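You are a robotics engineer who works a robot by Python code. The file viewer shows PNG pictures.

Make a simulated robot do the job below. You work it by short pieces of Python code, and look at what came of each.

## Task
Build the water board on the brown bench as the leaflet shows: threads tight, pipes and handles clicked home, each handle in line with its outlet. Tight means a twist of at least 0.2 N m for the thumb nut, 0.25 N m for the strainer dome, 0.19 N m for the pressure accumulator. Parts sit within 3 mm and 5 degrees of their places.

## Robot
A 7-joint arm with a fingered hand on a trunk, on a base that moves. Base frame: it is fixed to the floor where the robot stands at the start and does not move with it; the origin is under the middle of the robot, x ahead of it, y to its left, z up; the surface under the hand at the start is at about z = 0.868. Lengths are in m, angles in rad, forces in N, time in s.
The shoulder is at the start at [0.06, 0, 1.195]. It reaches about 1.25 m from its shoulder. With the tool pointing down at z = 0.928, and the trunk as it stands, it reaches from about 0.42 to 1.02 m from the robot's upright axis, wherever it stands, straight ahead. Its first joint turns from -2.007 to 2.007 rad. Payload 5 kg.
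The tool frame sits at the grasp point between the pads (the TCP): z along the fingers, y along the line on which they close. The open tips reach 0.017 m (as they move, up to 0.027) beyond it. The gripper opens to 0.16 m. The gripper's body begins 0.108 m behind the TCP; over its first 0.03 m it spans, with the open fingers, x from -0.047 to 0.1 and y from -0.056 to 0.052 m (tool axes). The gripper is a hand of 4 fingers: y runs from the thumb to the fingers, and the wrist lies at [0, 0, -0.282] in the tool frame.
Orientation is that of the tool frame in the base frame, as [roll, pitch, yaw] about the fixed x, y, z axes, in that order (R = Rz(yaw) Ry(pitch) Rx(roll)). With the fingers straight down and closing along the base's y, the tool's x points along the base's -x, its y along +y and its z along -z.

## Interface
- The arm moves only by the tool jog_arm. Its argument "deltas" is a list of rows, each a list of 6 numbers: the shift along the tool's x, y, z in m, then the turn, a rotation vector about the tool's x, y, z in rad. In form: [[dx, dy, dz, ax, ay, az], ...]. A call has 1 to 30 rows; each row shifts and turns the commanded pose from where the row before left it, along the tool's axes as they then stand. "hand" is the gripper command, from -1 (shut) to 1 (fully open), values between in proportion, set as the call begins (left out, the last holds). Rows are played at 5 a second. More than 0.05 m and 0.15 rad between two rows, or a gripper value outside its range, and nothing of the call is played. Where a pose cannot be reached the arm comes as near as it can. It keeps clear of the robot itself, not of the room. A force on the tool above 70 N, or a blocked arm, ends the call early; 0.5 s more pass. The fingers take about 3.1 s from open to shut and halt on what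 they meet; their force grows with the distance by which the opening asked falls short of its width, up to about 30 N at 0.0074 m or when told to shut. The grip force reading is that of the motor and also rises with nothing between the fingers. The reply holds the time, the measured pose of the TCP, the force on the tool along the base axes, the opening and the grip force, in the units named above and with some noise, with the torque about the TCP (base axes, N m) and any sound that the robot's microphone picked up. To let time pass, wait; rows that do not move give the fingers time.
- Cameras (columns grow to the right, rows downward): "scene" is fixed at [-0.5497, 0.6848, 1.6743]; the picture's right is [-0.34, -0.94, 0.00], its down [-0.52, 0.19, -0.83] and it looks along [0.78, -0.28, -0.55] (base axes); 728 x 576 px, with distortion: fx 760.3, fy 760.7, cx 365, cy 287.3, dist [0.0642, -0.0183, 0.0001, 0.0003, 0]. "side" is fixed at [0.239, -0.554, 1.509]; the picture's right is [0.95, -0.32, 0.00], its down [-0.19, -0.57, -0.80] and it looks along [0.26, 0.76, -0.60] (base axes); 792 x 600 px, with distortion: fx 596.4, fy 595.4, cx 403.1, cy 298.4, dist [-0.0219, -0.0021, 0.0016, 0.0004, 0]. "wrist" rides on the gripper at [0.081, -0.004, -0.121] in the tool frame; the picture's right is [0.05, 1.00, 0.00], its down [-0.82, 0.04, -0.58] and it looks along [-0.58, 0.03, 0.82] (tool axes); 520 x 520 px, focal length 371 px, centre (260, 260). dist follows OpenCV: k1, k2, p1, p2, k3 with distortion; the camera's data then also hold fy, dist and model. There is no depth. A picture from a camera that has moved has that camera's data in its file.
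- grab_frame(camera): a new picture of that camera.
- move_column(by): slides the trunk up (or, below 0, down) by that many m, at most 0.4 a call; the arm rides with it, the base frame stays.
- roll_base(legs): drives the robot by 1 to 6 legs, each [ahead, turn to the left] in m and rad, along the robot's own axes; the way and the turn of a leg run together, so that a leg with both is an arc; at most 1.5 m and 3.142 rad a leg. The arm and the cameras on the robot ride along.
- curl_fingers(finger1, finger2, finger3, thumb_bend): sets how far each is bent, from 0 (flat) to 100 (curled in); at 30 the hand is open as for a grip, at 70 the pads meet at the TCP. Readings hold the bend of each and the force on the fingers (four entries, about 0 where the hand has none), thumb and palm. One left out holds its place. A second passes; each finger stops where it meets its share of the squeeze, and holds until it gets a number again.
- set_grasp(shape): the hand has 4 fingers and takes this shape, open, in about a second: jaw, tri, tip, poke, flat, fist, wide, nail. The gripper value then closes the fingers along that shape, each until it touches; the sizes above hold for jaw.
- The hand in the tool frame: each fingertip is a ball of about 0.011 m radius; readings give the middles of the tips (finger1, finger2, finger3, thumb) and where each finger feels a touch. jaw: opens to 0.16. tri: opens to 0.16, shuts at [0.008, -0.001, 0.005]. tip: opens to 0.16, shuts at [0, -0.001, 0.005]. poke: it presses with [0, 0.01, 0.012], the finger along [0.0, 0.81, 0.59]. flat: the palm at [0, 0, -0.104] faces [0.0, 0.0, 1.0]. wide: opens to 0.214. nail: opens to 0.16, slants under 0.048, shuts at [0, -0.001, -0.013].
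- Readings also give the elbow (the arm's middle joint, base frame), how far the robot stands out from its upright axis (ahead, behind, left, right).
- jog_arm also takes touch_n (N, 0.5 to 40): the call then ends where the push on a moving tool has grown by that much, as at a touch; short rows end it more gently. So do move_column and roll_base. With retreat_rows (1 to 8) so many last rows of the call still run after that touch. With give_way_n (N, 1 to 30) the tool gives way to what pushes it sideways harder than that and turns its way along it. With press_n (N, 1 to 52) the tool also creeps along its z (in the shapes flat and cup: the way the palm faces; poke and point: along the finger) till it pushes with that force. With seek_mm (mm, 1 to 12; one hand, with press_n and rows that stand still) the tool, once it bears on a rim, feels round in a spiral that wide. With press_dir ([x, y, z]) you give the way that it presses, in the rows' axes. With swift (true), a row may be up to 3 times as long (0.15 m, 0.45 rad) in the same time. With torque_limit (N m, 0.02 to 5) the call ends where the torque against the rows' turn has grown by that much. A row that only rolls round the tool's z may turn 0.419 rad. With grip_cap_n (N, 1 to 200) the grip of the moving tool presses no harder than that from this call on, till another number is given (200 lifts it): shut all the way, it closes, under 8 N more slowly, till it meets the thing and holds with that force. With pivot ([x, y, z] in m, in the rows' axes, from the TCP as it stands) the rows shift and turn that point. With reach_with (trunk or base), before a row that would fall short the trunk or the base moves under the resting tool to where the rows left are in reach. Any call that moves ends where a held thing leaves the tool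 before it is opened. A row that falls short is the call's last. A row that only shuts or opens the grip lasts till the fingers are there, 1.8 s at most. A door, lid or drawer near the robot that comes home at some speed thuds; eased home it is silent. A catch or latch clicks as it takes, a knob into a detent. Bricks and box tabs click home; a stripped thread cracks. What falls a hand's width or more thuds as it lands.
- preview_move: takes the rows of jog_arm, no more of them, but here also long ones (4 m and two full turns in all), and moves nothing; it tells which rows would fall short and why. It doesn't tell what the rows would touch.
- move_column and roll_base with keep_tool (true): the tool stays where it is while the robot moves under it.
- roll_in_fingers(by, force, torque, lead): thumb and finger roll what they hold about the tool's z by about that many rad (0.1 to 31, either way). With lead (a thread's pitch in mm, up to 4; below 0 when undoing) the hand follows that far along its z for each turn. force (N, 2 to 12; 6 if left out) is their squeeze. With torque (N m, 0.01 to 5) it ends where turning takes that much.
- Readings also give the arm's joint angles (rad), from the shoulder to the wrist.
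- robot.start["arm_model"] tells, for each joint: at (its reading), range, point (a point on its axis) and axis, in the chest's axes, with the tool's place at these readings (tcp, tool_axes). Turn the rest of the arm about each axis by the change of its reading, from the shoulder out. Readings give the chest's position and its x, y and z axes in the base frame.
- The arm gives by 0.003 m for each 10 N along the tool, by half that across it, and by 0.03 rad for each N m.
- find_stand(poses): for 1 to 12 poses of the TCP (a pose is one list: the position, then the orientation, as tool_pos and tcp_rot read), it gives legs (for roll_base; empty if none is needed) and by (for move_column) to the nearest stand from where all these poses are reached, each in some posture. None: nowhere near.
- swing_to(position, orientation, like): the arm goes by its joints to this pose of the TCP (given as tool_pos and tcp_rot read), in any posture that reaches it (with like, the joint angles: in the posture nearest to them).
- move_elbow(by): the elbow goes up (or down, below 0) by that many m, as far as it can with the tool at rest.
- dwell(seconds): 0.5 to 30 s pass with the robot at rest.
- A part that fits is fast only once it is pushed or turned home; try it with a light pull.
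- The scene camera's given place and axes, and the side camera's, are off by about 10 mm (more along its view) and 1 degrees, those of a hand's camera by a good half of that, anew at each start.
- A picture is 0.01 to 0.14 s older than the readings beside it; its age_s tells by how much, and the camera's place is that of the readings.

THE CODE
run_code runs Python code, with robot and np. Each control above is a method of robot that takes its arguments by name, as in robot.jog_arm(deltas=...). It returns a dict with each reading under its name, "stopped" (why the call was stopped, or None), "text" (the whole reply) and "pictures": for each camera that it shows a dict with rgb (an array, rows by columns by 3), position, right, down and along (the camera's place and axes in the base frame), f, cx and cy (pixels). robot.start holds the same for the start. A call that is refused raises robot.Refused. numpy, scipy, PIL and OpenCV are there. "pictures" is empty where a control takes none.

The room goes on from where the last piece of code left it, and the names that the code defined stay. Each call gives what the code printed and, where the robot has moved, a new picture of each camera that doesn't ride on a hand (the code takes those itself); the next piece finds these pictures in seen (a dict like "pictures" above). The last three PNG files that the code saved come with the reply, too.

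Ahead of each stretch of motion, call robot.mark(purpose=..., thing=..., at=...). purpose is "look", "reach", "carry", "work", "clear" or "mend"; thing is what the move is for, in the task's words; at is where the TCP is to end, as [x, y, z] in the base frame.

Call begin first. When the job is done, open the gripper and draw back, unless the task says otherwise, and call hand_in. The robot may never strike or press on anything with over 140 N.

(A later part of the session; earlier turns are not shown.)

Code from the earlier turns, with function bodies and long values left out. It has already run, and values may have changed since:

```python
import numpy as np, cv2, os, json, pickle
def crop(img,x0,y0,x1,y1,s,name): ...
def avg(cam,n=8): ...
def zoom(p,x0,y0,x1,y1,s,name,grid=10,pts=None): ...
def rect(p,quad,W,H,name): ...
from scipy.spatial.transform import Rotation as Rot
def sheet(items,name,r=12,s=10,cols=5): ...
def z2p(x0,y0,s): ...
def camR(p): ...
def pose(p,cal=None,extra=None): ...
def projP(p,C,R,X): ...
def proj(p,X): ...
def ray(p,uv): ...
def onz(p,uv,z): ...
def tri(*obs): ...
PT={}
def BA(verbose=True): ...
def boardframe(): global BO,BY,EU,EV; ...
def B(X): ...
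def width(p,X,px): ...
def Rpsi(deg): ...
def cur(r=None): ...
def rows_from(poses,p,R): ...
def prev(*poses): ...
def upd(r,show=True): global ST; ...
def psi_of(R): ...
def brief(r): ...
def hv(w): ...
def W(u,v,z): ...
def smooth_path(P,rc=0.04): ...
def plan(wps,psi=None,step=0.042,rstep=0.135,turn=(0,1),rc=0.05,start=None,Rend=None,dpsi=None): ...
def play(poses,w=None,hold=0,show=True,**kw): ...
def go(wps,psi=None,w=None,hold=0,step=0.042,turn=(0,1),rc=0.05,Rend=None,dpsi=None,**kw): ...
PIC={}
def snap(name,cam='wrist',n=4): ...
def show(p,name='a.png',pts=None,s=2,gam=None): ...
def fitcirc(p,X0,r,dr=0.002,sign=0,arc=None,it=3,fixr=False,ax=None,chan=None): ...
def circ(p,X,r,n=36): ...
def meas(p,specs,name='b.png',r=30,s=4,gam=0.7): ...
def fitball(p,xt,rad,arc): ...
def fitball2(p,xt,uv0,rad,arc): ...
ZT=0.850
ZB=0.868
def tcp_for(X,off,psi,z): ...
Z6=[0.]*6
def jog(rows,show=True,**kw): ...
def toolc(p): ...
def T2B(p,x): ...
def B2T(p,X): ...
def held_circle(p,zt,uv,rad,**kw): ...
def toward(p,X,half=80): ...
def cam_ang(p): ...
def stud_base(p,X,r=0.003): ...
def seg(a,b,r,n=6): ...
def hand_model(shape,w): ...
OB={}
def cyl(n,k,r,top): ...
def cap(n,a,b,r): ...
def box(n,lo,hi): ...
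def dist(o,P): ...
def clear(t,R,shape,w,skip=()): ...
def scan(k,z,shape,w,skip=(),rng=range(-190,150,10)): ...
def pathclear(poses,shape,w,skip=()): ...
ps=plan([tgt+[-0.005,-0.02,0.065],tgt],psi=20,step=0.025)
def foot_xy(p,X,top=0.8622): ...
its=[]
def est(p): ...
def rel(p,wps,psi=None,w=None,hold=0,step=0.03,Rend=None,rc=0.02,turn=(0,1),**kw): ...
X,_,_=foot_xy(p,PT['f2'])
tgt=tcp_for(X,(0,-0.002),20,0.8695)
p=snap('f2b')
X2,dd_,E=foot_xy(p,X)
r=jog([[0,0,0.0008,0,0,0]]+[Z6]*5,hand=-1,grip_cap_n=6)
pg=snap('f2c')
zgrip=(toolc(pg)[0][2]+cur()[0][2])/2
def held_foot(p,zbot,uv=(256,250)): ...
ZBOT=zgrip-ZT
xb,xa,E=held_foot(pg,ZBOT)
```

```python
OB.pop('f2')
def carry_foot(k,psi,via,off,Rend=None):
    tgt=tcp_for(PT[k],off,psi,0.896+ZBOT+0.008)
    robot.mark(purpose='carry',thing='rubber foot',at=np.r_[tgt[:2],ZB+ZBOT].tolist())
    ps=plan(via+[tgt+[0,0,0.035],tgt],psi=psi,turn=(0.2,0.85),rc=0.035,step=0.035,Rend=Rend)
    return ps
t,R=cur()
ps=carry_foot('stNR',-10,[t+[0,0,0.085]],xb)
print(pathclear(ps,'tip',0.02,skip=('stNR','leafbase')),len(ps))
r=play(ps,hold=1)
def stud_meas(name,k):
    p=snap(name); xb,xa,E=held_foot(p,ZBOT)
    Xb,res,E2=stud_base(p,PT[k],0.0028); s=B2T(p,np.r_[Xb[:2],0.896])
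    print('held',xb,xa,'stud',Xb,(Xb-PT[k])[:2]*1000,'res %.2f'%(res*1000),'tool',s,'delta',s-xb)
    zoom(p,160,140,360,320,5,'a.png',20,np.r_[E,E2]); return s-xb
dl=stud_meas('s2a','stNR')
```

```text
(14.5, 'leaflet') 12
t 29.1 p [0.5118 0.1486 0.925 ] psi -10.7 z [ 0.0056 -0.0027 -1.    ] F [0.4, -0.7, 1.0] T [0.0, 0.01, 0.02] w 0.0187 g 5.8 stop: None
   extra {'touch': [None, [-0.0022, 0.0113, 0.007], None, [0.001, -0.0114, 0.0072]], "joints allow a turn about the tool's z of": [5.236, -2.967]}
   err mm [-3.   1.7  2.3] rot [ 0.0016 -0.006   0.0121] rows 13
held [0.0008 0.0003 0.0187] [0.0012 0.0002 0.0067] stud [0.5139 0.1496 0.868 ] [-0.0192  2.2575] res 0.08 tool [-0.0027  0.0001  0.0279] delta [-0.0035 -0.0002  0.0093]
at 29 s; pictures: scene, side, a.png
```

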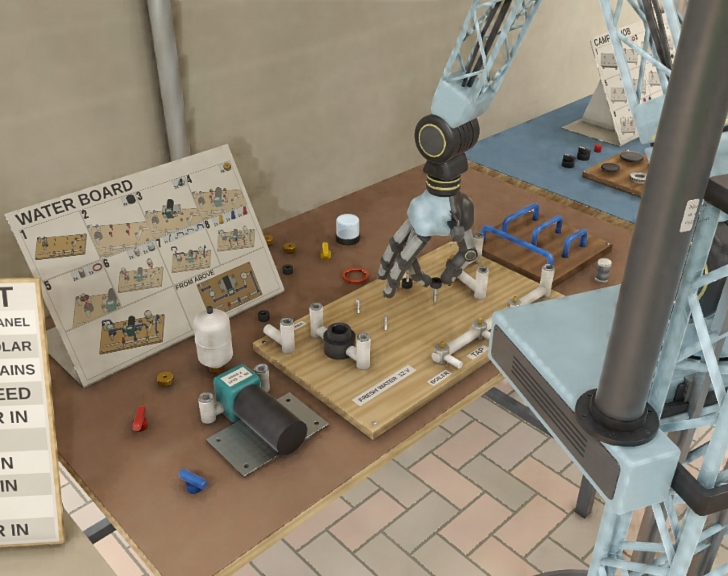

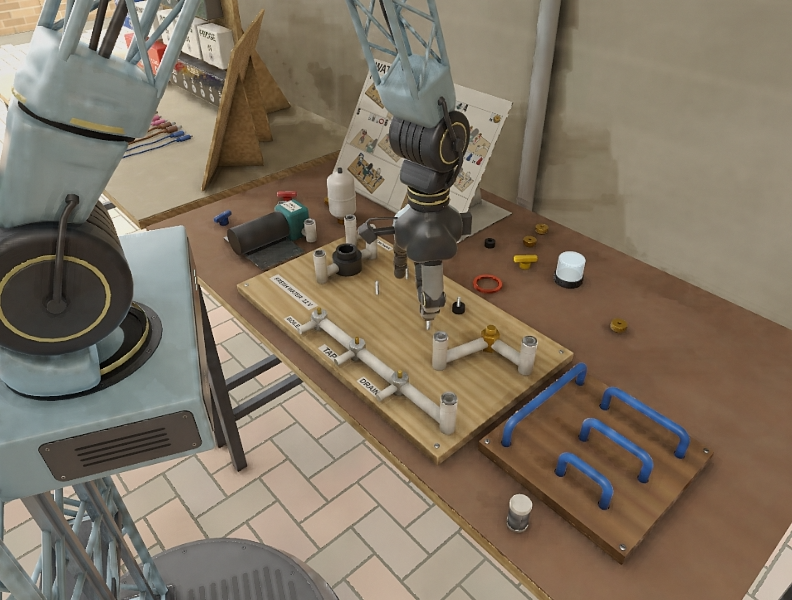

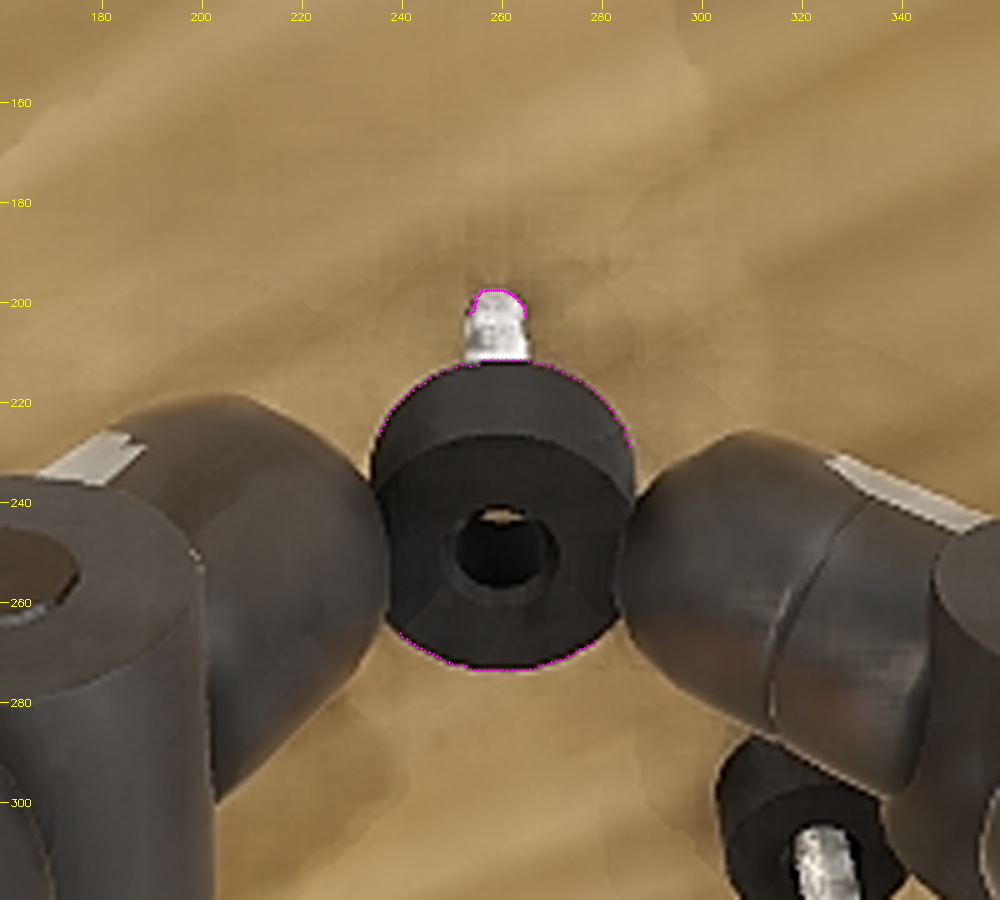

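```python
CMD=list(cur())
def jog(rows,show=True,**kw):
    rows=[list(map(float,x)) for x in rows]
    r=upd(robot.jog_arm(deltas=rows,**kw),show)
    t,R=CMD
    for x in rows: t=t+R@np.array(x[:3]); R=R@Rot.from_rotvec(x[3:]).as_matrix()
    tm,Rm=cur()
    e=tm-t; er=Rot.from_matrix(R.T@Rm).as_rotvec()
    if show: print('   meas-cmd',np.round(e*1000,1),np.round(er,4))
    a=1.0 if (r['stopped'] or 'press_n' in kw or 'give_way_n' in kw or 'pivot' in kw) else 0.25
    CMD[0]=t+a*e; CMD[1]=R@Rot.from_rotvec(a*er).as_matrix()
    return r
def sync(): CMD[0],CMD[1]=cur()
def play(poses,w=None,hold=0,show=True,**kw):
    n=len(poses)
    if w is not None: kw['hand']=hv(w)
    for i in range(0,n,30):
        rows=rows_from(poses[i:i+30],*CMD)
        if i+30>=n: rows=(rows+[Z6]*hold)[:30]
        r=jog(rows,show,**kw)
        if r['stopped']: break
    if show: print('   err mm',np.round((cur()[0]-poses[-1][0])*1000,1),'rows',n)
    return r
def go(wps,psi=None,w=None,hold=0,step=0.04,turn=(0,1),rc=0.05,Rend=None,dpsi=None,**kw):
    return play(plan(wps,psi,step=step,turn=turn,rc=rc,Rend=Rend,dpsi=dpsi,start=tuple(CMD)),w,hold,**kw)
r=jog([[dl[0]*0.85,dl[1],0.003,0,0,0],[0,0,0.003,0,0,0]])
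dl=stud_meas('s2b','stNR')
if np.hypot(*dl[:2])<0.0016:
    r=jog([[dl[0]*0.6,dl[1]*0.6,0.002,0,0,0]]+[[0,0,(dl[2]-0.002+0.0265)/6,0,0,0]]*6,touch_n=3)
    p=snap('s2c'); zoom(p,160,140,360,320,5,'b.png',20)
```

```text
t 29.8 p [0.5141 0.1475 0.9193] psi -10.7 z [ 0.0044 -0.0035 -1.    ] F [0.7, -0.1, -0.1] T [0.0, -0.02, -0.03] w 0.0187 g 6.1 stop: None
   extra {'touch': [None, [-0.0017, 0.0106, 0.0071], None, [0.0014, -0.0107, 0.0063]], "joints allow a turn about the tool's z of": [5.236, -2.967]}
   meas-cmd [-0.6 -0.4  0.3] [ 0.001  0.001 -0.   ]
held [0.0008 0.0003 0.0187] [0.0012 0.0002 0.0067] stud [0.5139 0.1489 0.868 ] [-0.0604  1.6201] res 0.10 tool [0.0004 0.0004 0.0226] delta [-0.0004  0.0002  0.0039]
t 31.7 p [0.5155 0.1489 0.8883] psi -10.7 z [ 0.0044 -0.0035 -1.    ] F [-0.8, -0.8, -0.2] T [-0.04, 0.0, 0.02] w 0.0186 g 6.0 stop: None
   extra {'touch': [None, [-0.002, 0.0108, 0.007], None, [0.0012, -0.01, 0.0074]], "joints allow a turn about the tool's z of": [5.236, -2.967]}
   meas-cmd [ 0.5  1.1 -0.3] [ 0.0007  0.0007 -0.    ]
at 32 s; pictures: scene, side, a.png, b.png
```

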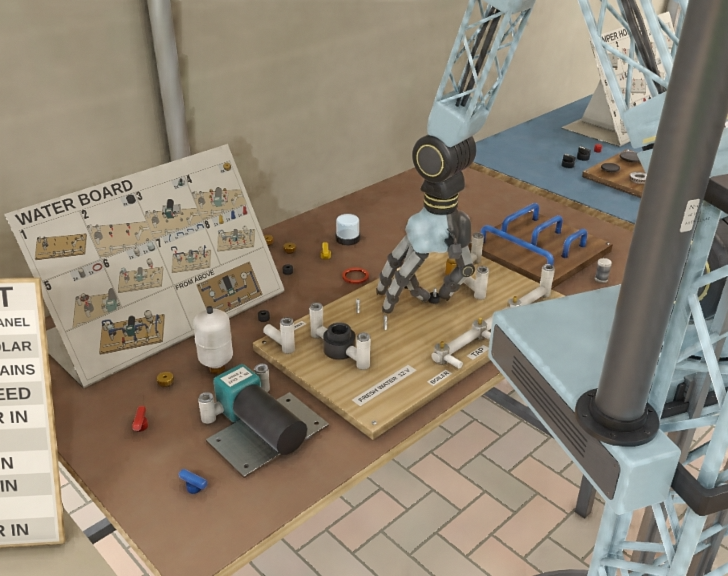

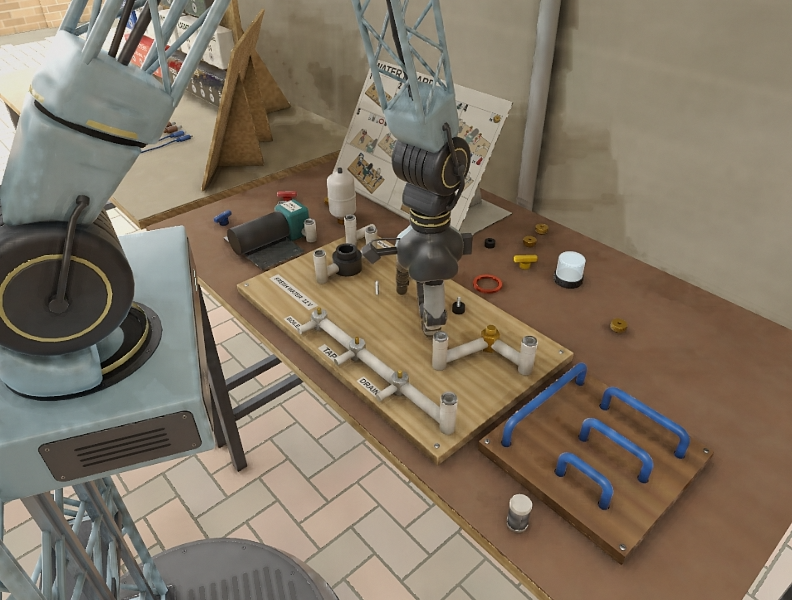

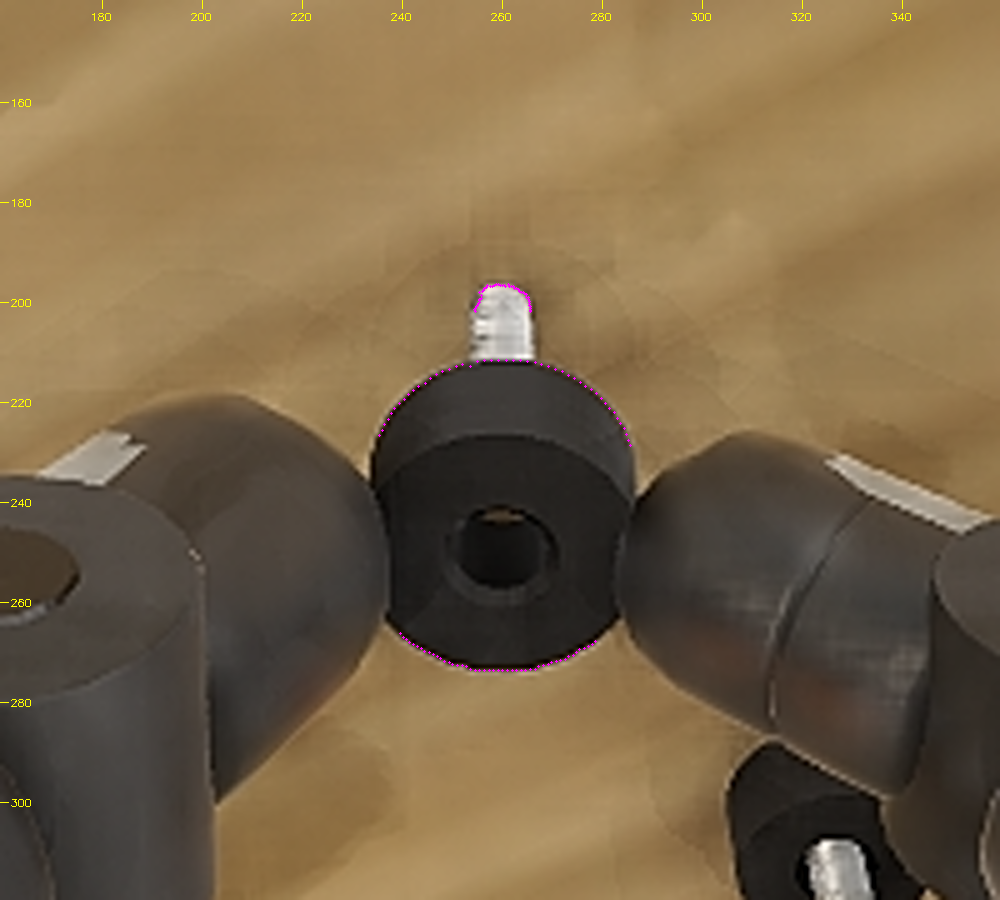

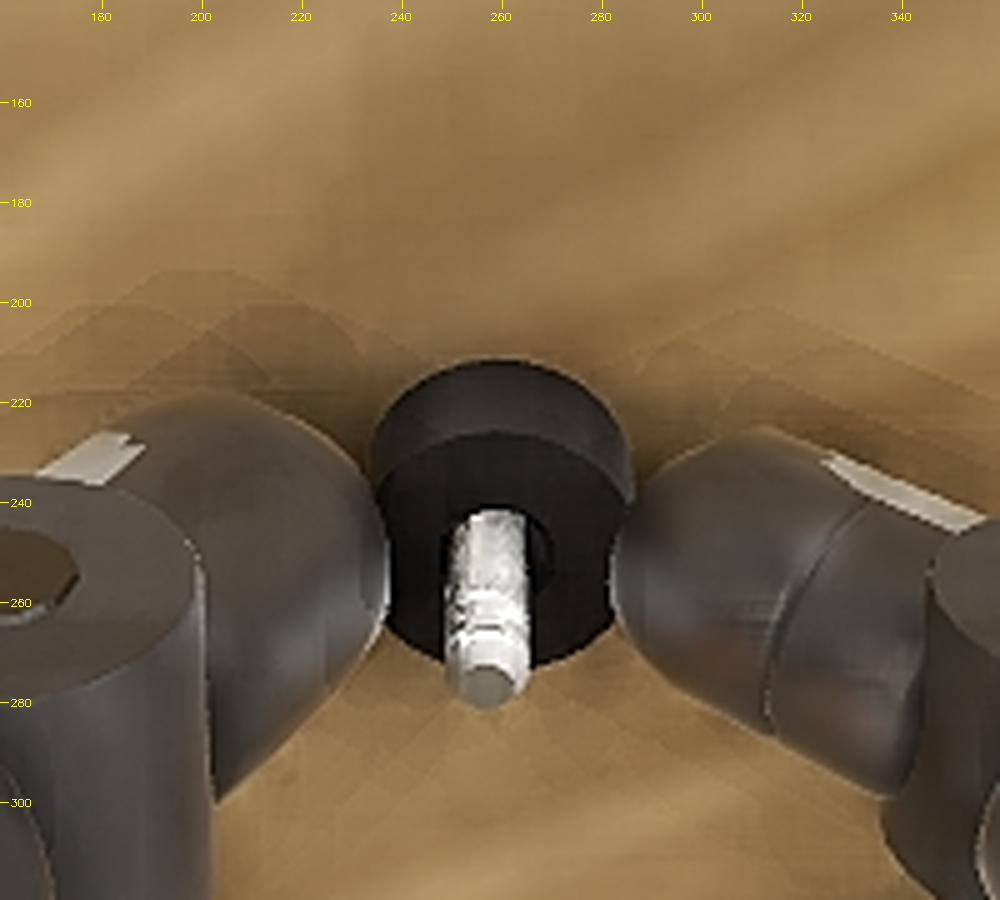

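```python
cyl('stNR_f','stNR',11,880)
def Rl(psi,rx=0,ry=0): return Rpsi(psi)@Rot.from_rotvec(np.radians([rx,ry,0])).as_matrix()
def hand_model_old(shape,w,_f=hand_model): return _f(shape,w)
def search(k,zc,shape,w,skip,zsurf,psis=range(-190,141,5),rxs=(0,-4),rys=(-10,-5,0,5,10),top=14,tipz=0.005):
    X=PT[k] if isinstance(k,str) else k; res=[]
    for ps in psis:
        for rx in rxs:
            for ry in rys:
                R=Rl(ps,rx,ry); t=np.r_[X[:2],zc]-R@[0,0,tipz]
                idle=min((t+R@np.array([x,0.099,0.0035]))[2]-0.011-zsurf for x in(-0.03,0.03))
                cl=clear(t,R,shape,w,skip)
                if idle>0.0005: res.append((cl[0],cl[1],ps,rx,ry,round(idle*1000,1)))
    res.sort(reverse=True); 
    for x in res[:top]: print(k,x)
R_=Rl(0,-4,0); print('idle z with rx=-4',(R_@[0,0.1,0])[2])
search('f3',0.863,'tip',0.034,('f3','leafbase'),ZT,rxs=(0,-4,4))
search('f1',0.863,'tip',0.034,('f1','leafbase'),ZT,rxs=(0,-4,4))
```

```text
idle z with rx=-4 0.00697564737441253
f3 (18.3, 'leaflet', 110, -4, -10, np.float64(5.1))
f3 (18.2, 'ring', 115, -4, -10, np.float64(5.1))
f3 (17.7, 'leaflet', 90, -4, -10, np.float64(5.1))
f3 (17.5, 'leaflet', 105, -4, -10, np.float64(5.1))
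f3 (17.2, 'leaflet', 100, -4, -10, np.float64(5.1))
f3 (17.2, 'leaflet', 95, -4, -10, np.float64(5.1))
f3 (14.9, 'leaflet', -50, -4, 10, np.float64(5.1))
f3 (13.3, 'leaflet', 85, -4, -10, np.float64(5.1))
f3 (12.8, 'leaflet', 105, 0, -5, np.float64(0.9))
f3 (12.4, 'leaflet', 100, 0, -5, np.float64(0.9))
f3 (11.6, 'ring', 120, -4, -10, np.float64(5.1))
f3 (11.5, 'leaflet', -45, -4, 10, np.float64(5.1))
f3 (10.1, 'leaflet', 110, 0, -5, np.float64(0.9))
f3 (9.9, 'leaflet', 95, 0, -5, np.float64(0.9))
f1 (18.2, 'leaflet', -160, -4, 5, np.float64(7.8))
f1 (17.3, 'board', -160, -4, 10, np.float64(5.1))
f1 (15.0, 'leaflet', -160, 0, 5, np.float64(0.9))
f1 (14.8, 'leaflet', -160, -4, 0, np.float64(10.4))
f1 (13.8, 'leaflet', -160, 0, 0, np.float64(3.5))
f1 (12.2, 'leaflet', -155, -4, 10, np.float64(5.1))
f1 (11.3, 'board', -165, -4, 0, np.float64(10.4))
f1 (10.8, 'board', -165, -4, 5, np.float64(7.8))
f1 (10.6, 'leaflet', -155, -4, 5, np.float64(7.8))
f1 (9.2, 'board', -165, 0, 0, np.float64(3.5))
f1 (9.1, 'leaflet', -155, -4, 0, np.float64(10.4))
f1 (8.3, 'board', -165, -4, 10, np.float64(5.1))
f1 (7.4, 'leaflet', -155, 0, 5, np.float64(0.9))
f1 (7.4, 'board', -165, 0, 5, np.float64(0.9))
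at 32 s; pictures: none, as the robot has not moved
```

```python
def tcp_at(X,xt,R): return np.array(X,float)-R@np.array(xt,float)
LEAN=np.radians([-3,10,0]); R3=Rl(-50,-3,10)
g3=tcp_at(np.r_[PT['f3'][:2]+[0.001,0.0015],0.8637],(0,-0.001,0.005),R3)
t,R=cur()
robot.mark(purpose='clear',thing='rubber foot',at=(t+[0,0,0.05]).tolist())
r=jog([Z6],hand=hv(0.036))
up=-R3[:,2]
ps=plan([t+[0,0,0.06],g3+up*0.09+[0,-0.02,0],g3+up*0.045],psi=-50,Rend=LEAN,turn=(0.15,0.8),start=tuple(CMD),rc=0.04)
print(pathclear(ps,'tip',0.036,skip=('stNR','stNR_f','board')))
robot.mark(purpose='reach',thing='rubber foot',at=g3.tolist())
r=play(ps,hold=1)
p=snap('f3a'); show(p,gam=0.8)
X3,dd_,E=foot_xy(p,PT['f3']); print(X3,dd_,(X3-PT['f3'])*1000); sheet([('f3',p,proj(p,X3),E,0.7)],'b.png',r=40,s=5,cols=1)
```

```text
t 33.4 p [0.5155 0.1491 0.8882] psi -10.7 z [ 0.0056 -0.0027 -1.    ] F [-0.2, 0.4, 0.0] T [-0.01, -0.02, -0.04] w 0.0359 g 0.1 stop: None
   extra {'mean force': [-0.01, -0.23, 0.28], "joints allow a turn about the tool's z of": [5.236, -2.967]}
   meas-cmd [ 0.4  1.1 -0.4] [-0.0004 -0.0004  0.    ]
(14.6, 'leaflet')
t 36.0 p [0.7394 0.3679 0.9095] psi -49.9 z [-0.077   0.1644 -0.9834] F [0.6, 0.3, -0.1] T [0.0, 0.0, 0.0] w 0.0362 g 0.0 stop: None
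   extra {"joints allow a turn about the tool's z of": [4.014, -3.316]}
   meas-cmd [-0.9 -0.5 -3.4] [ 0.0054  0.0019 -0.0063]
   err mm [-0.9 -0.5 -3.4] rows 11
[0.7376 0.3774 0.8622] [-0.3  0.3] [ 2.6116  2.9081 -0.1969]
at 36 s; pictures: scene, side, a.png, b.png
```

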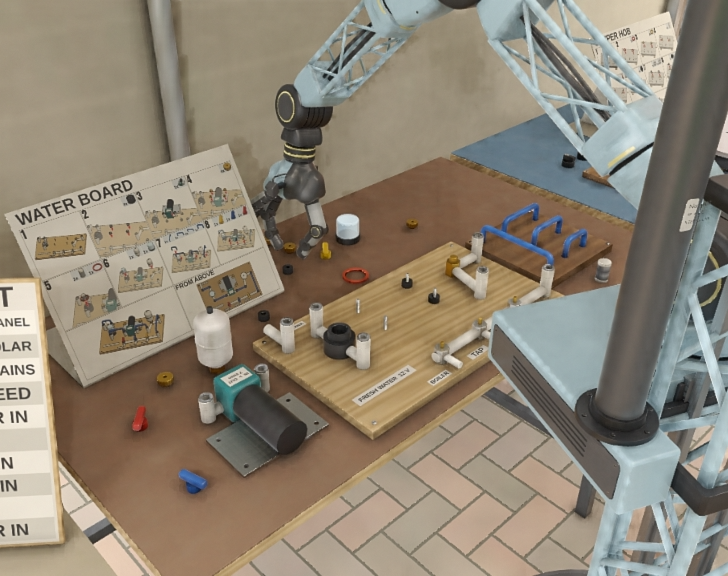

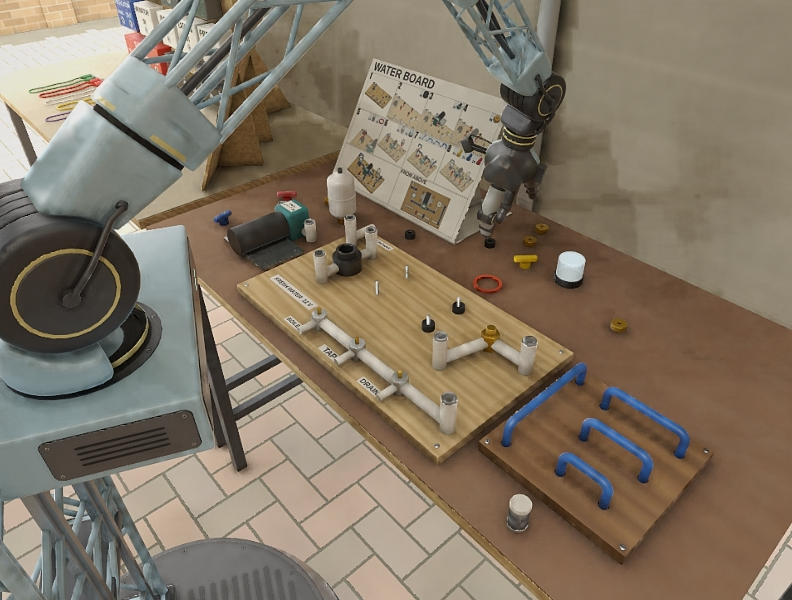

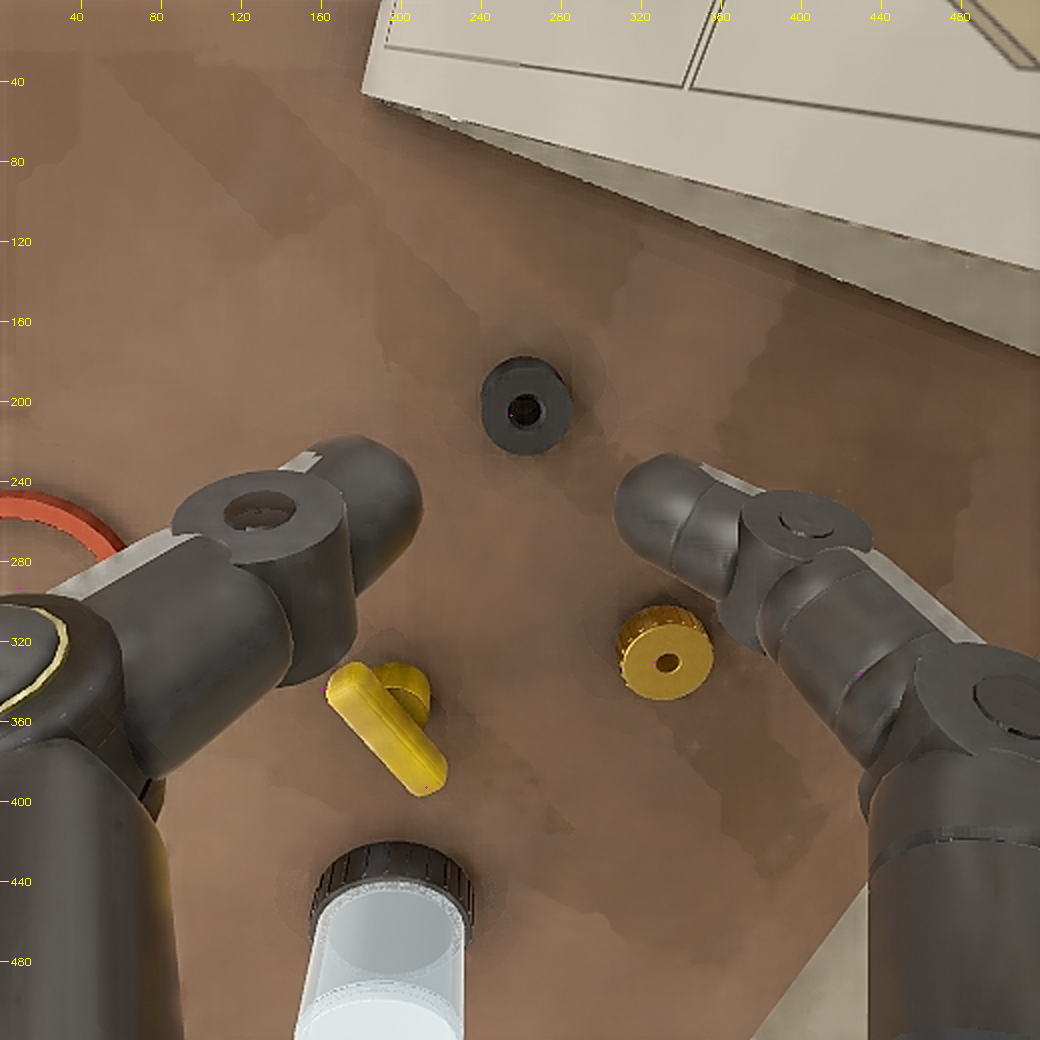

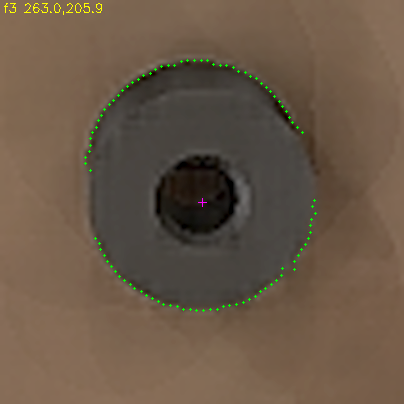

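```python
def rel(p,wps,psi=None,w=None,hold=0,step=0.03,Rend=None,rc=0.02,turn=(0,1),keepR=False,**kw):
    t1,R1=toolc(p); t2,R2=p['tool']; t=np.r_[t1[:2],(t1[2]+t2[2])/2]
    R=Rot.from_matrix([R1,R2,CMD[1],CMD[1]]).mean().as_matrix()
    ps=plan(wps,psi,step=step,start=(t,R),Rend=Rend,rc=rc,turn=turn)
    if keepR: ps=[(q,R) for q,_ in ps]
    rows=rows_from(ps,t,R)+[Z6]*hold
    if w is not None: kw['hand']=hv(w)
    r=jog(rows,**kw); print('   err mm',np.round((cur()[0]-ps[-1][0])*1000,1)); return r
g3=tcp_at(np.r_[X3[:2],0.8642],(0,-0.001,0.005),R3)
r=rel(p,[g3+up*0.02,g3],step=0.02,keepR=True)
p=snap('f3b'); X2,dd_,E=foot_xy(p,X3); print(X2,dd_,B2T(p,X2),toolc(p)[0]); print(r['fingertips'],r['finger forces'])
print('tips z',[T2B(p,x)[2] for x in p['tips']])
zoom(p,130,160,390,360,4,'a.png',20,E)
```

```text
t 37.3 p [0.7378 0.378  0.8717] psi -49.8 z [-0.0735  0.1674 -0.9831] F [1.1, -0.7, -0.5] T [0.01, 0.0, -0.04] w 0.0362 g 0.0 stop: None
   extra {"joints allow a turn about the tool's z of": [4.014, -3.316]}
   meas-cmd [-1.4  0.9 -0.2] [-0.0006  0.0015 -0.0067]
   err mm [-0.9  0.7  2.5]
[0.7389 0.3754 0.8622] [-0.   0.1] [-0.0033 -0.0018  0.0101] [0.7389 0.3773 0.8728]
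[[0.0303, 0.1255, -0.0152], [0.0004, 0.0281, 0.006], [-0.0293, 0.124, -0.0139], [-0.0004, -0.0307, 0.0037]] [0.0, 0.0, 0.0, 0.0, 0.0, 0.1]
tips z [np.float64(0.8996506836025403), np.float64(0.8684590702745939), np.float64(0.8877683316009256), np.float64(0.86751575116299)]
at 37 s; pictures: scene, side, a.png
```

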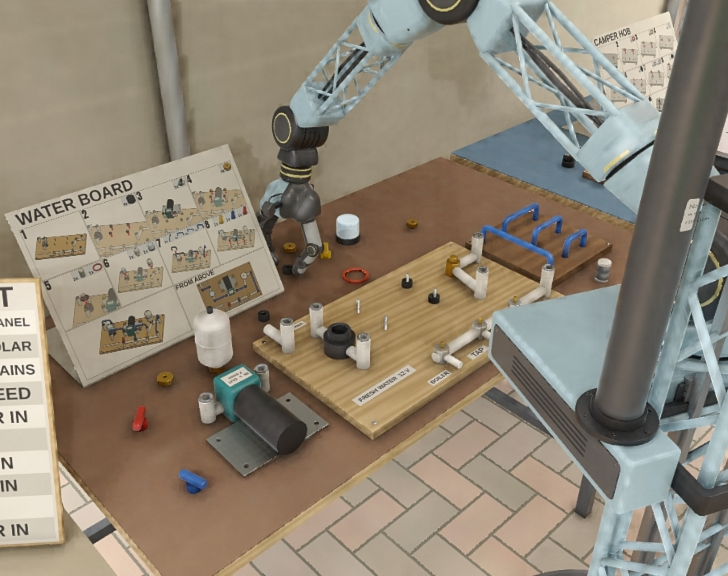

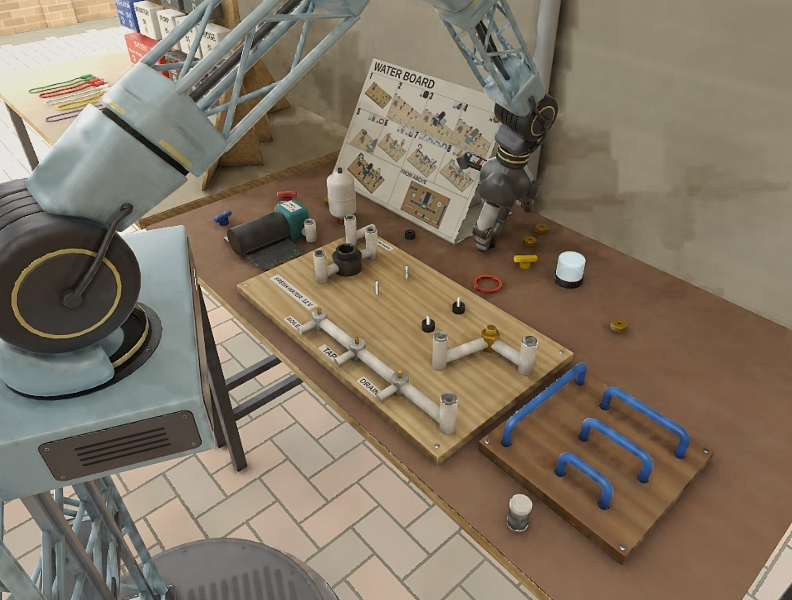

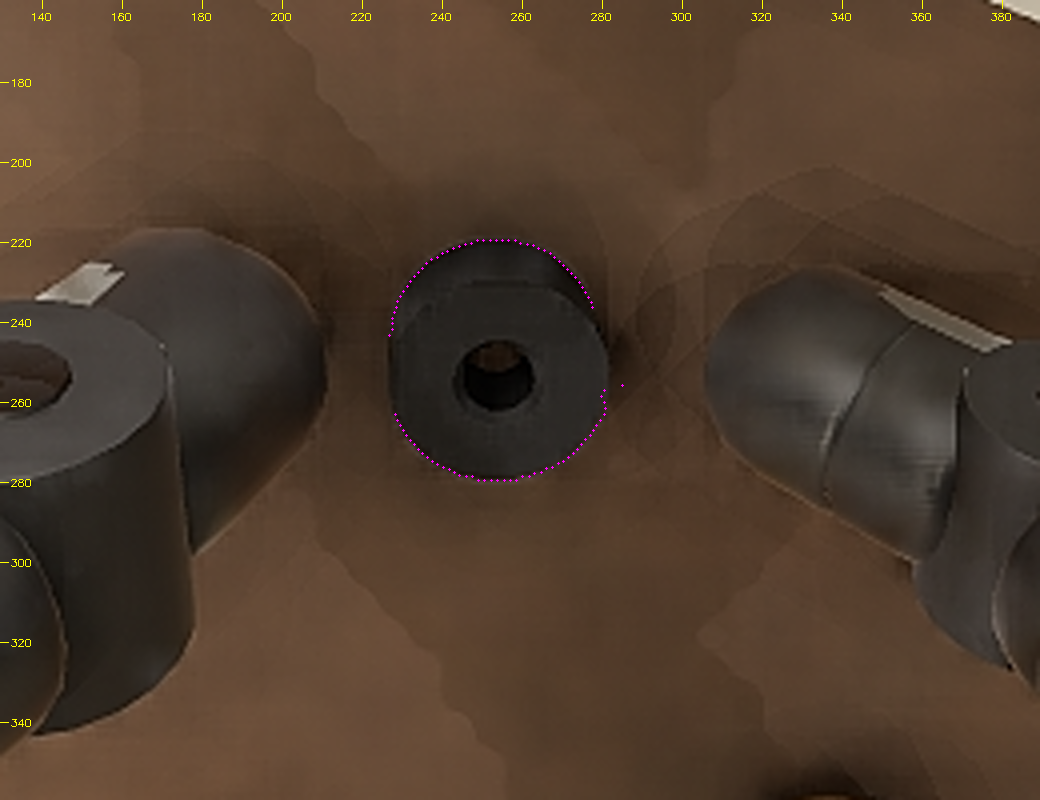

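```python
xt=B2T(p,np.r_[X2[:2],0.8636]); d3=xt-np.array([0,-0.001,0.005]); print(d3)
r=jog([np.r_[d3*[1,1,0.9],0,0,0]],touch_n=2.5)
r=jog([Z6]*5,hand=-1,grip_cap_n=6)
print(r['bend'],r['fingertips'],r['finger forces'])
pg=snap('f3c')
def grasp_foot(pg,X):
    X0=np.r_[X[:2],ZT+0.012]; C,_=pose(pg); a=np.degrees(np.arctan2(C[1]-X[1],C[0]-X[0]))
    X1,_,_,E1=fitcirc(pg,X0,0.011,dr=0.003,arc=(a+135,a+225),chan=(1,0,0),fixr=True,it=4)
    X2,_,_,E2=fitcirc(pg,X1-[0,0,0.012],0.011,dr=0.002,arc=(a-70,a+70),chan=(1,0,0),fixr=True,it=4)
    return B2T(pg,X2),B2T(pg,X1),np.r_[E1,E2],X2
xb,xa,E,Xw=grasp_foot(pg,X2); print(xb,xa,Xw,toolc(pg)[0])
zoom(pg,130,160,390,360,4,'a.png',20,E)
OB.pop('f3')
print([(ps_,clear(tcp_at(np.r_[PT['stFL'][:2],ZB],xb,Rl(ps_,-3,10)),Rl(ps_,-3,10),'tip',0.036,('stFL','board'))) for ps_ in range(-70,-10,10)])
```

```text
[-0.0031 -0.0007  0.0037]
t 38.2 p [0.7373 0.3767 0.871 ] psi -49.9 z [-0.0774  0.1666 -0.983 ] F [1.2, -0.5, 1.8] T [-0.03, 0.03, -0.01] w 0.0363 g 0.1 stop: stopped in row 1: the force on the tool changed by as much as was asked; the commanded pose now lies on the row's line, as far along as the tool got
   extra {'touch': [None, None, None, [-0.008, -0.0338, 0.0189]], "joints allow a turn about the tool's z of": [4.014, -3.316], 'stopped in row 1': "the force on the tool changed by as much as was asked; the commanded pose now lies on the row's line, as far along as the tool got"}
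   meas-cmd [-2.7  1.6  3. ] [ 0.003   0.003  -0.0019]
t 40.5 p [0.7373 0.3768 0.8708] psi -49.9 z [-0.0759  0.1692 -0.9827] F [0.3, -0.1, -0.5] T [0.03, 0.01, -0.03] w 0.0166 g 5.7 stop: None
   extra {'mean force': [-0.19, -0.14, 0.45], 'touch': [None, [-0.0031, 0.0092, 0.0095], None, [-0.0018, -0.0125, 0.0079]], "joints allow a turn about the tool's z of": [4.014, -3.316]}
   meas-cmd [ 0.   0.1 -0.2] [-0.0028  0.001  -0.0009]
[22.0, 67.0, 23.0, 65.0] [[0.0302, 0.0999, 0.0017], [-0.0004, 0.0172, 0.0053], [-0.0296, 0.0988, 0.0029], [-0.0001, -0.021, 0.0043]] [0.1, 4.0, 0.0, 0.0, 3.9, 0.1]
[-0.005  -0.0016  0.021 ] [-0.0029 -0.0011  0.0092] [0.7383 0.3784 0.85  ] [0.7379 0.3796 0.8716]
[(-70, (16.8, 'stNL')), (-60, (18.0, 'stNL')), (-50, (21.3, 'stNL')), (-40, (26.3, 'stNL')), (-30, (31.5, 'stNL')), (-20, (19.0, 'sStrIn'))]
at 40 s; pictures: scene, side, a.png
```

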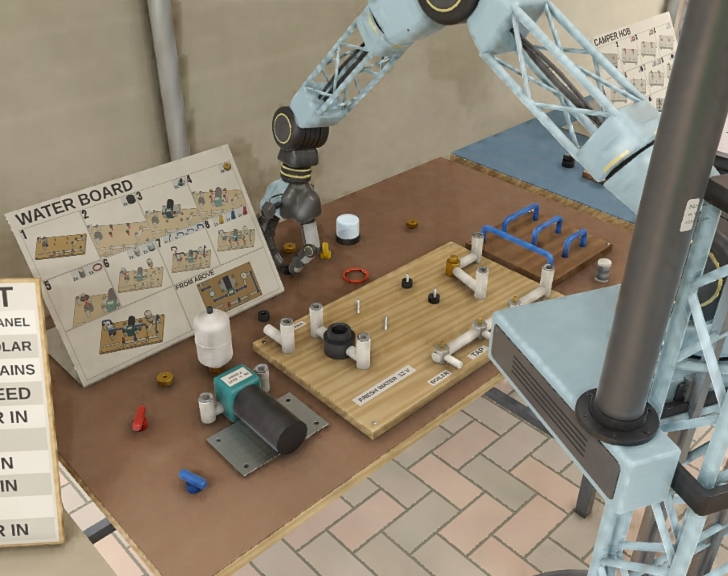

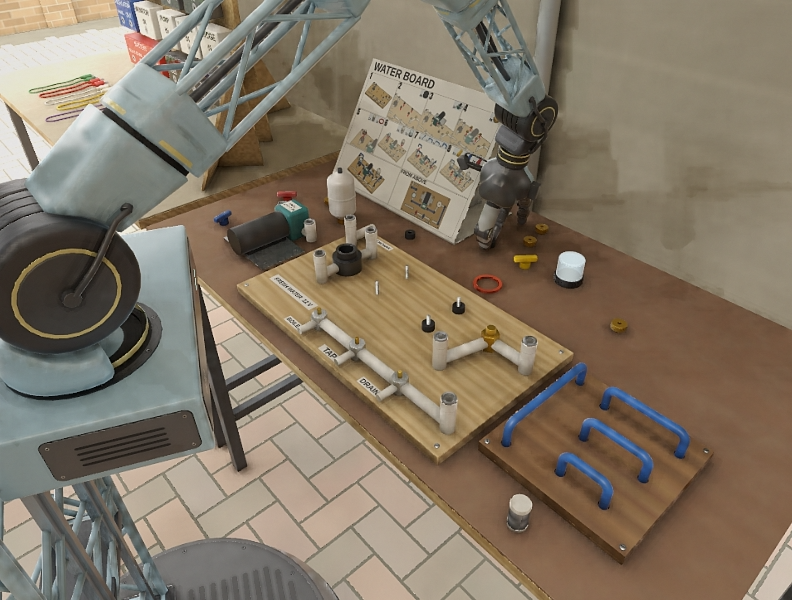

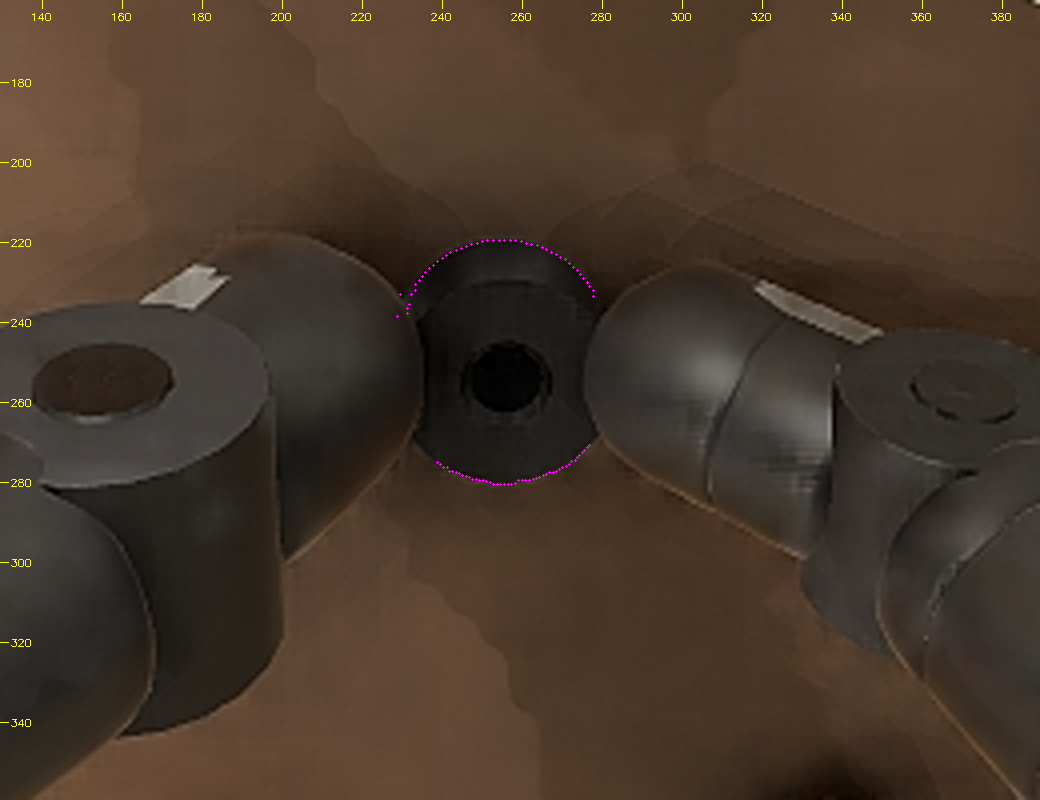

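```python
def held_foot_w(p,xb,xa):
    # foot kept upright in the world; returns bottom/top centres in the tool frame
    C,_=pose(p); Xa=T2B(p,xa); a=np.degrees(np.arctan2(C[1]-Xa[1],C[0]-Xa[0]))
    X1,_,r1,E1=fitcirc(p,Xa,0.011,dr=0.002,arc=(a+135,a+225),chan=(1,0,0),fixr=True,it=4)
    X2,_,r2,E2=fitcirc(p,T2B(p,xb),0.011,dr=0.002,arc=(a-65,a+65),chan=(1,0,0),fixr=True,it=4)
    return X2,X1,np.r_[E1,E2]
def stud_meas(name,k):
    p=snap(name); Hb,Ha,E=held_foot_w(p,xb,xa)
    Xb,res,E2=stud_base(p,PT[k]+[0,0.0015,0],0.0028); dw=np.r_[Xb[:2],0.896]-Hb
    print('held tilt mm',np.round((Ha-Hb)*1000,1),'moved',np.round((B2T(p,Hb)-xb)*1000,1),'stud',Xb,(Xb-PT[k])[:2]*1000,'res %.2f'%(res*1000),'delta world',np.round(dw*1000,1))
    zoom(p,160,140,360,320,5,'a.png',20,np.r_[E,E2]); return dw
def wrows(ds):
    R=CMD[1]; return [np.r_[R.T@np.array(d,float),0,0,0] for d in ds]
R4=Rl(-35,-3,10); tgt=tcp_at(np.r_[PT['stFL'][:2]+[0,0.0015],0.896+0.008],xb,R4)
robot.mark(purpose='carry',thing='rubber foot',at=(tgt-[0,0,0.036]).tolist())
t=CMD[0].copy(); R=CMD[1].copy()
ps=[(t+[0,0,0.006],R),(t+[0,0,0.016],R)]
ps+=plan([t+[0.005,-0.012,0.08],tgt+[0,0,0.035],tgt],psi=-35,Rend=LEAN,turn=(0.3,0.85),start=ps[-1],step=0.03,rc=0.035)
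print(pathclear(ps,'tip',0.02,skip=('stFL','leafbase')))
r=play(ps,hold=1)
dw=stud_meas('s3a','stFL')
```

```text
(-16.6, 'leaflet')
t 43.4 p [0.5558 0.3103 0.9569] psi -36.0 z [-0.1061  0.1439 -0.9839] F [-0.8, 0.0, 0.4] T [0.01, 0.0, -0.02] w 0.0029 g 0.0 stop: stopped in row 13: the held thing left the tool; the commanded pose is now the measured one
   extra {"joints allow a turn about the tool's z of": [4.363, -3.491], 'stopped in row 13': 'the held thing left the tool; the commanded pose is now the measured one'}
   meas-cmd [29.3 11.7 31.3] [-0.005  -0.0042  0.0129]
   err mm [29.3 11.7 31.3] rows 14
held tilt mm [-2.1 -1.5 12. ] moved [-1.4 -2.1 -0.4] stud [0.5302 0.2991 0.868 ] [2.9426 3.1344] res 0.08 delta world [-28.5  -8.  -40.1]
at 43 s; pictures: scene, side, a.png
```

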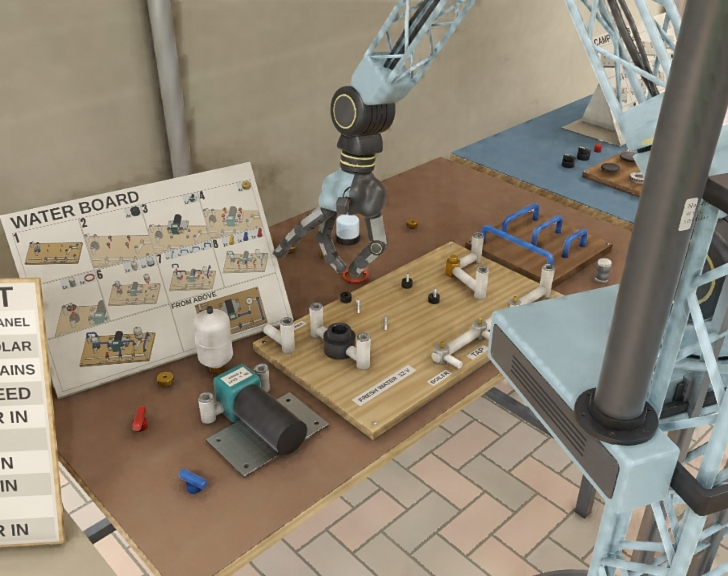

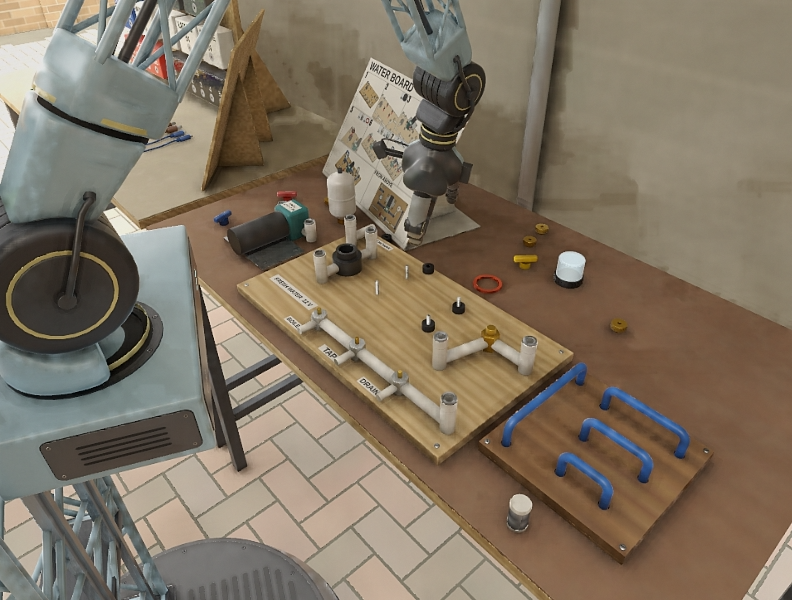

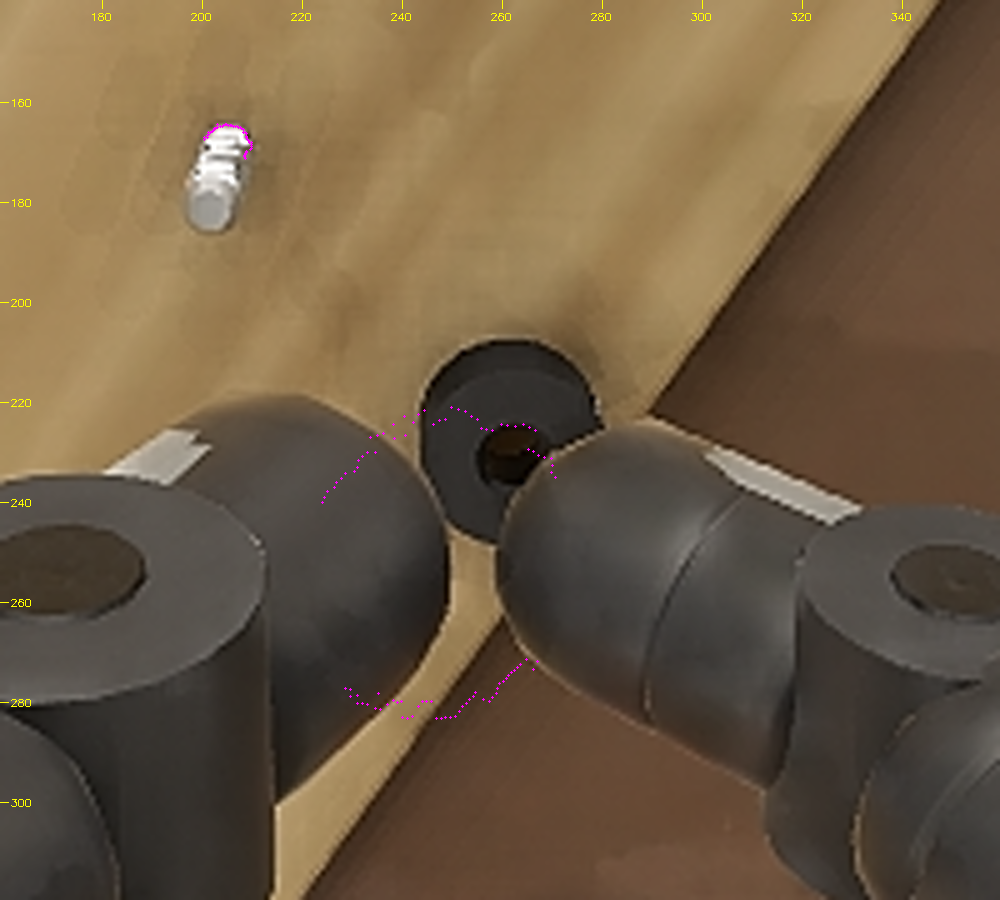

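```python
print(r['text'])
ss=snap('sM','scene',6); dd=snap('dM','side',6)
zoom(ss,0,140,400,420,3.2,'a.png',20)
zoom(dd,300,40,560,300,4.5,'b.png',20)
show(PIC['s3a'],'c.png',pts=[],gam=0.8)
```

```text
time: 43.4
tool_pos: [0.5558, 0.3103, 0.9569]
tcp_rot: [3.086, -0.171, 2.522]
wrist_force: [-0.8, 0.0, 0.4]
ft_torque: [0.01, 0.0, -0.02]
gripper_width: 0.0029
grip_force: 0.0
shape: tip
bend: [4.0, 70.0, 3.0, 68.0]
finger forces: [0.0, 0.0, 0.0, 0.0, 0.0, 0.0]
fingertips: [[0.0306, 0.1236, -0.0137], [0.0006, 0.0102, 0.006], [-0.0296, 0.1223, -0.0142], [-0.001, -0.0166, 0.0041]]
joint angles: [-0.302, 0.567, 0.211, 2.002, 0.112, 0.613, -0.555]
elbow: [0.3493, 0.0964, 1.593]
joints allow a turn about the tool's z of: [4.363, -3.491]
trunk travel left (down, up): [-0.55, 0.44]
robot x, y, heading: [0.0013, 0.0025, -0.004]
stands out: [0.671, 0.31, 0.442, 0.35]
chest position: [-0.0, -0.0005, 1.1945]
chest axes: [[1.0, 0.0, 0.0001], [0.0, 1.0, -0.0001], [-0.0001, 0.0001, 1.0]]
stopped in row 13: the held thing left the tool; the commanded pose is now the measured one
at 43 s; pictures: a.png, b.png, c.png
```

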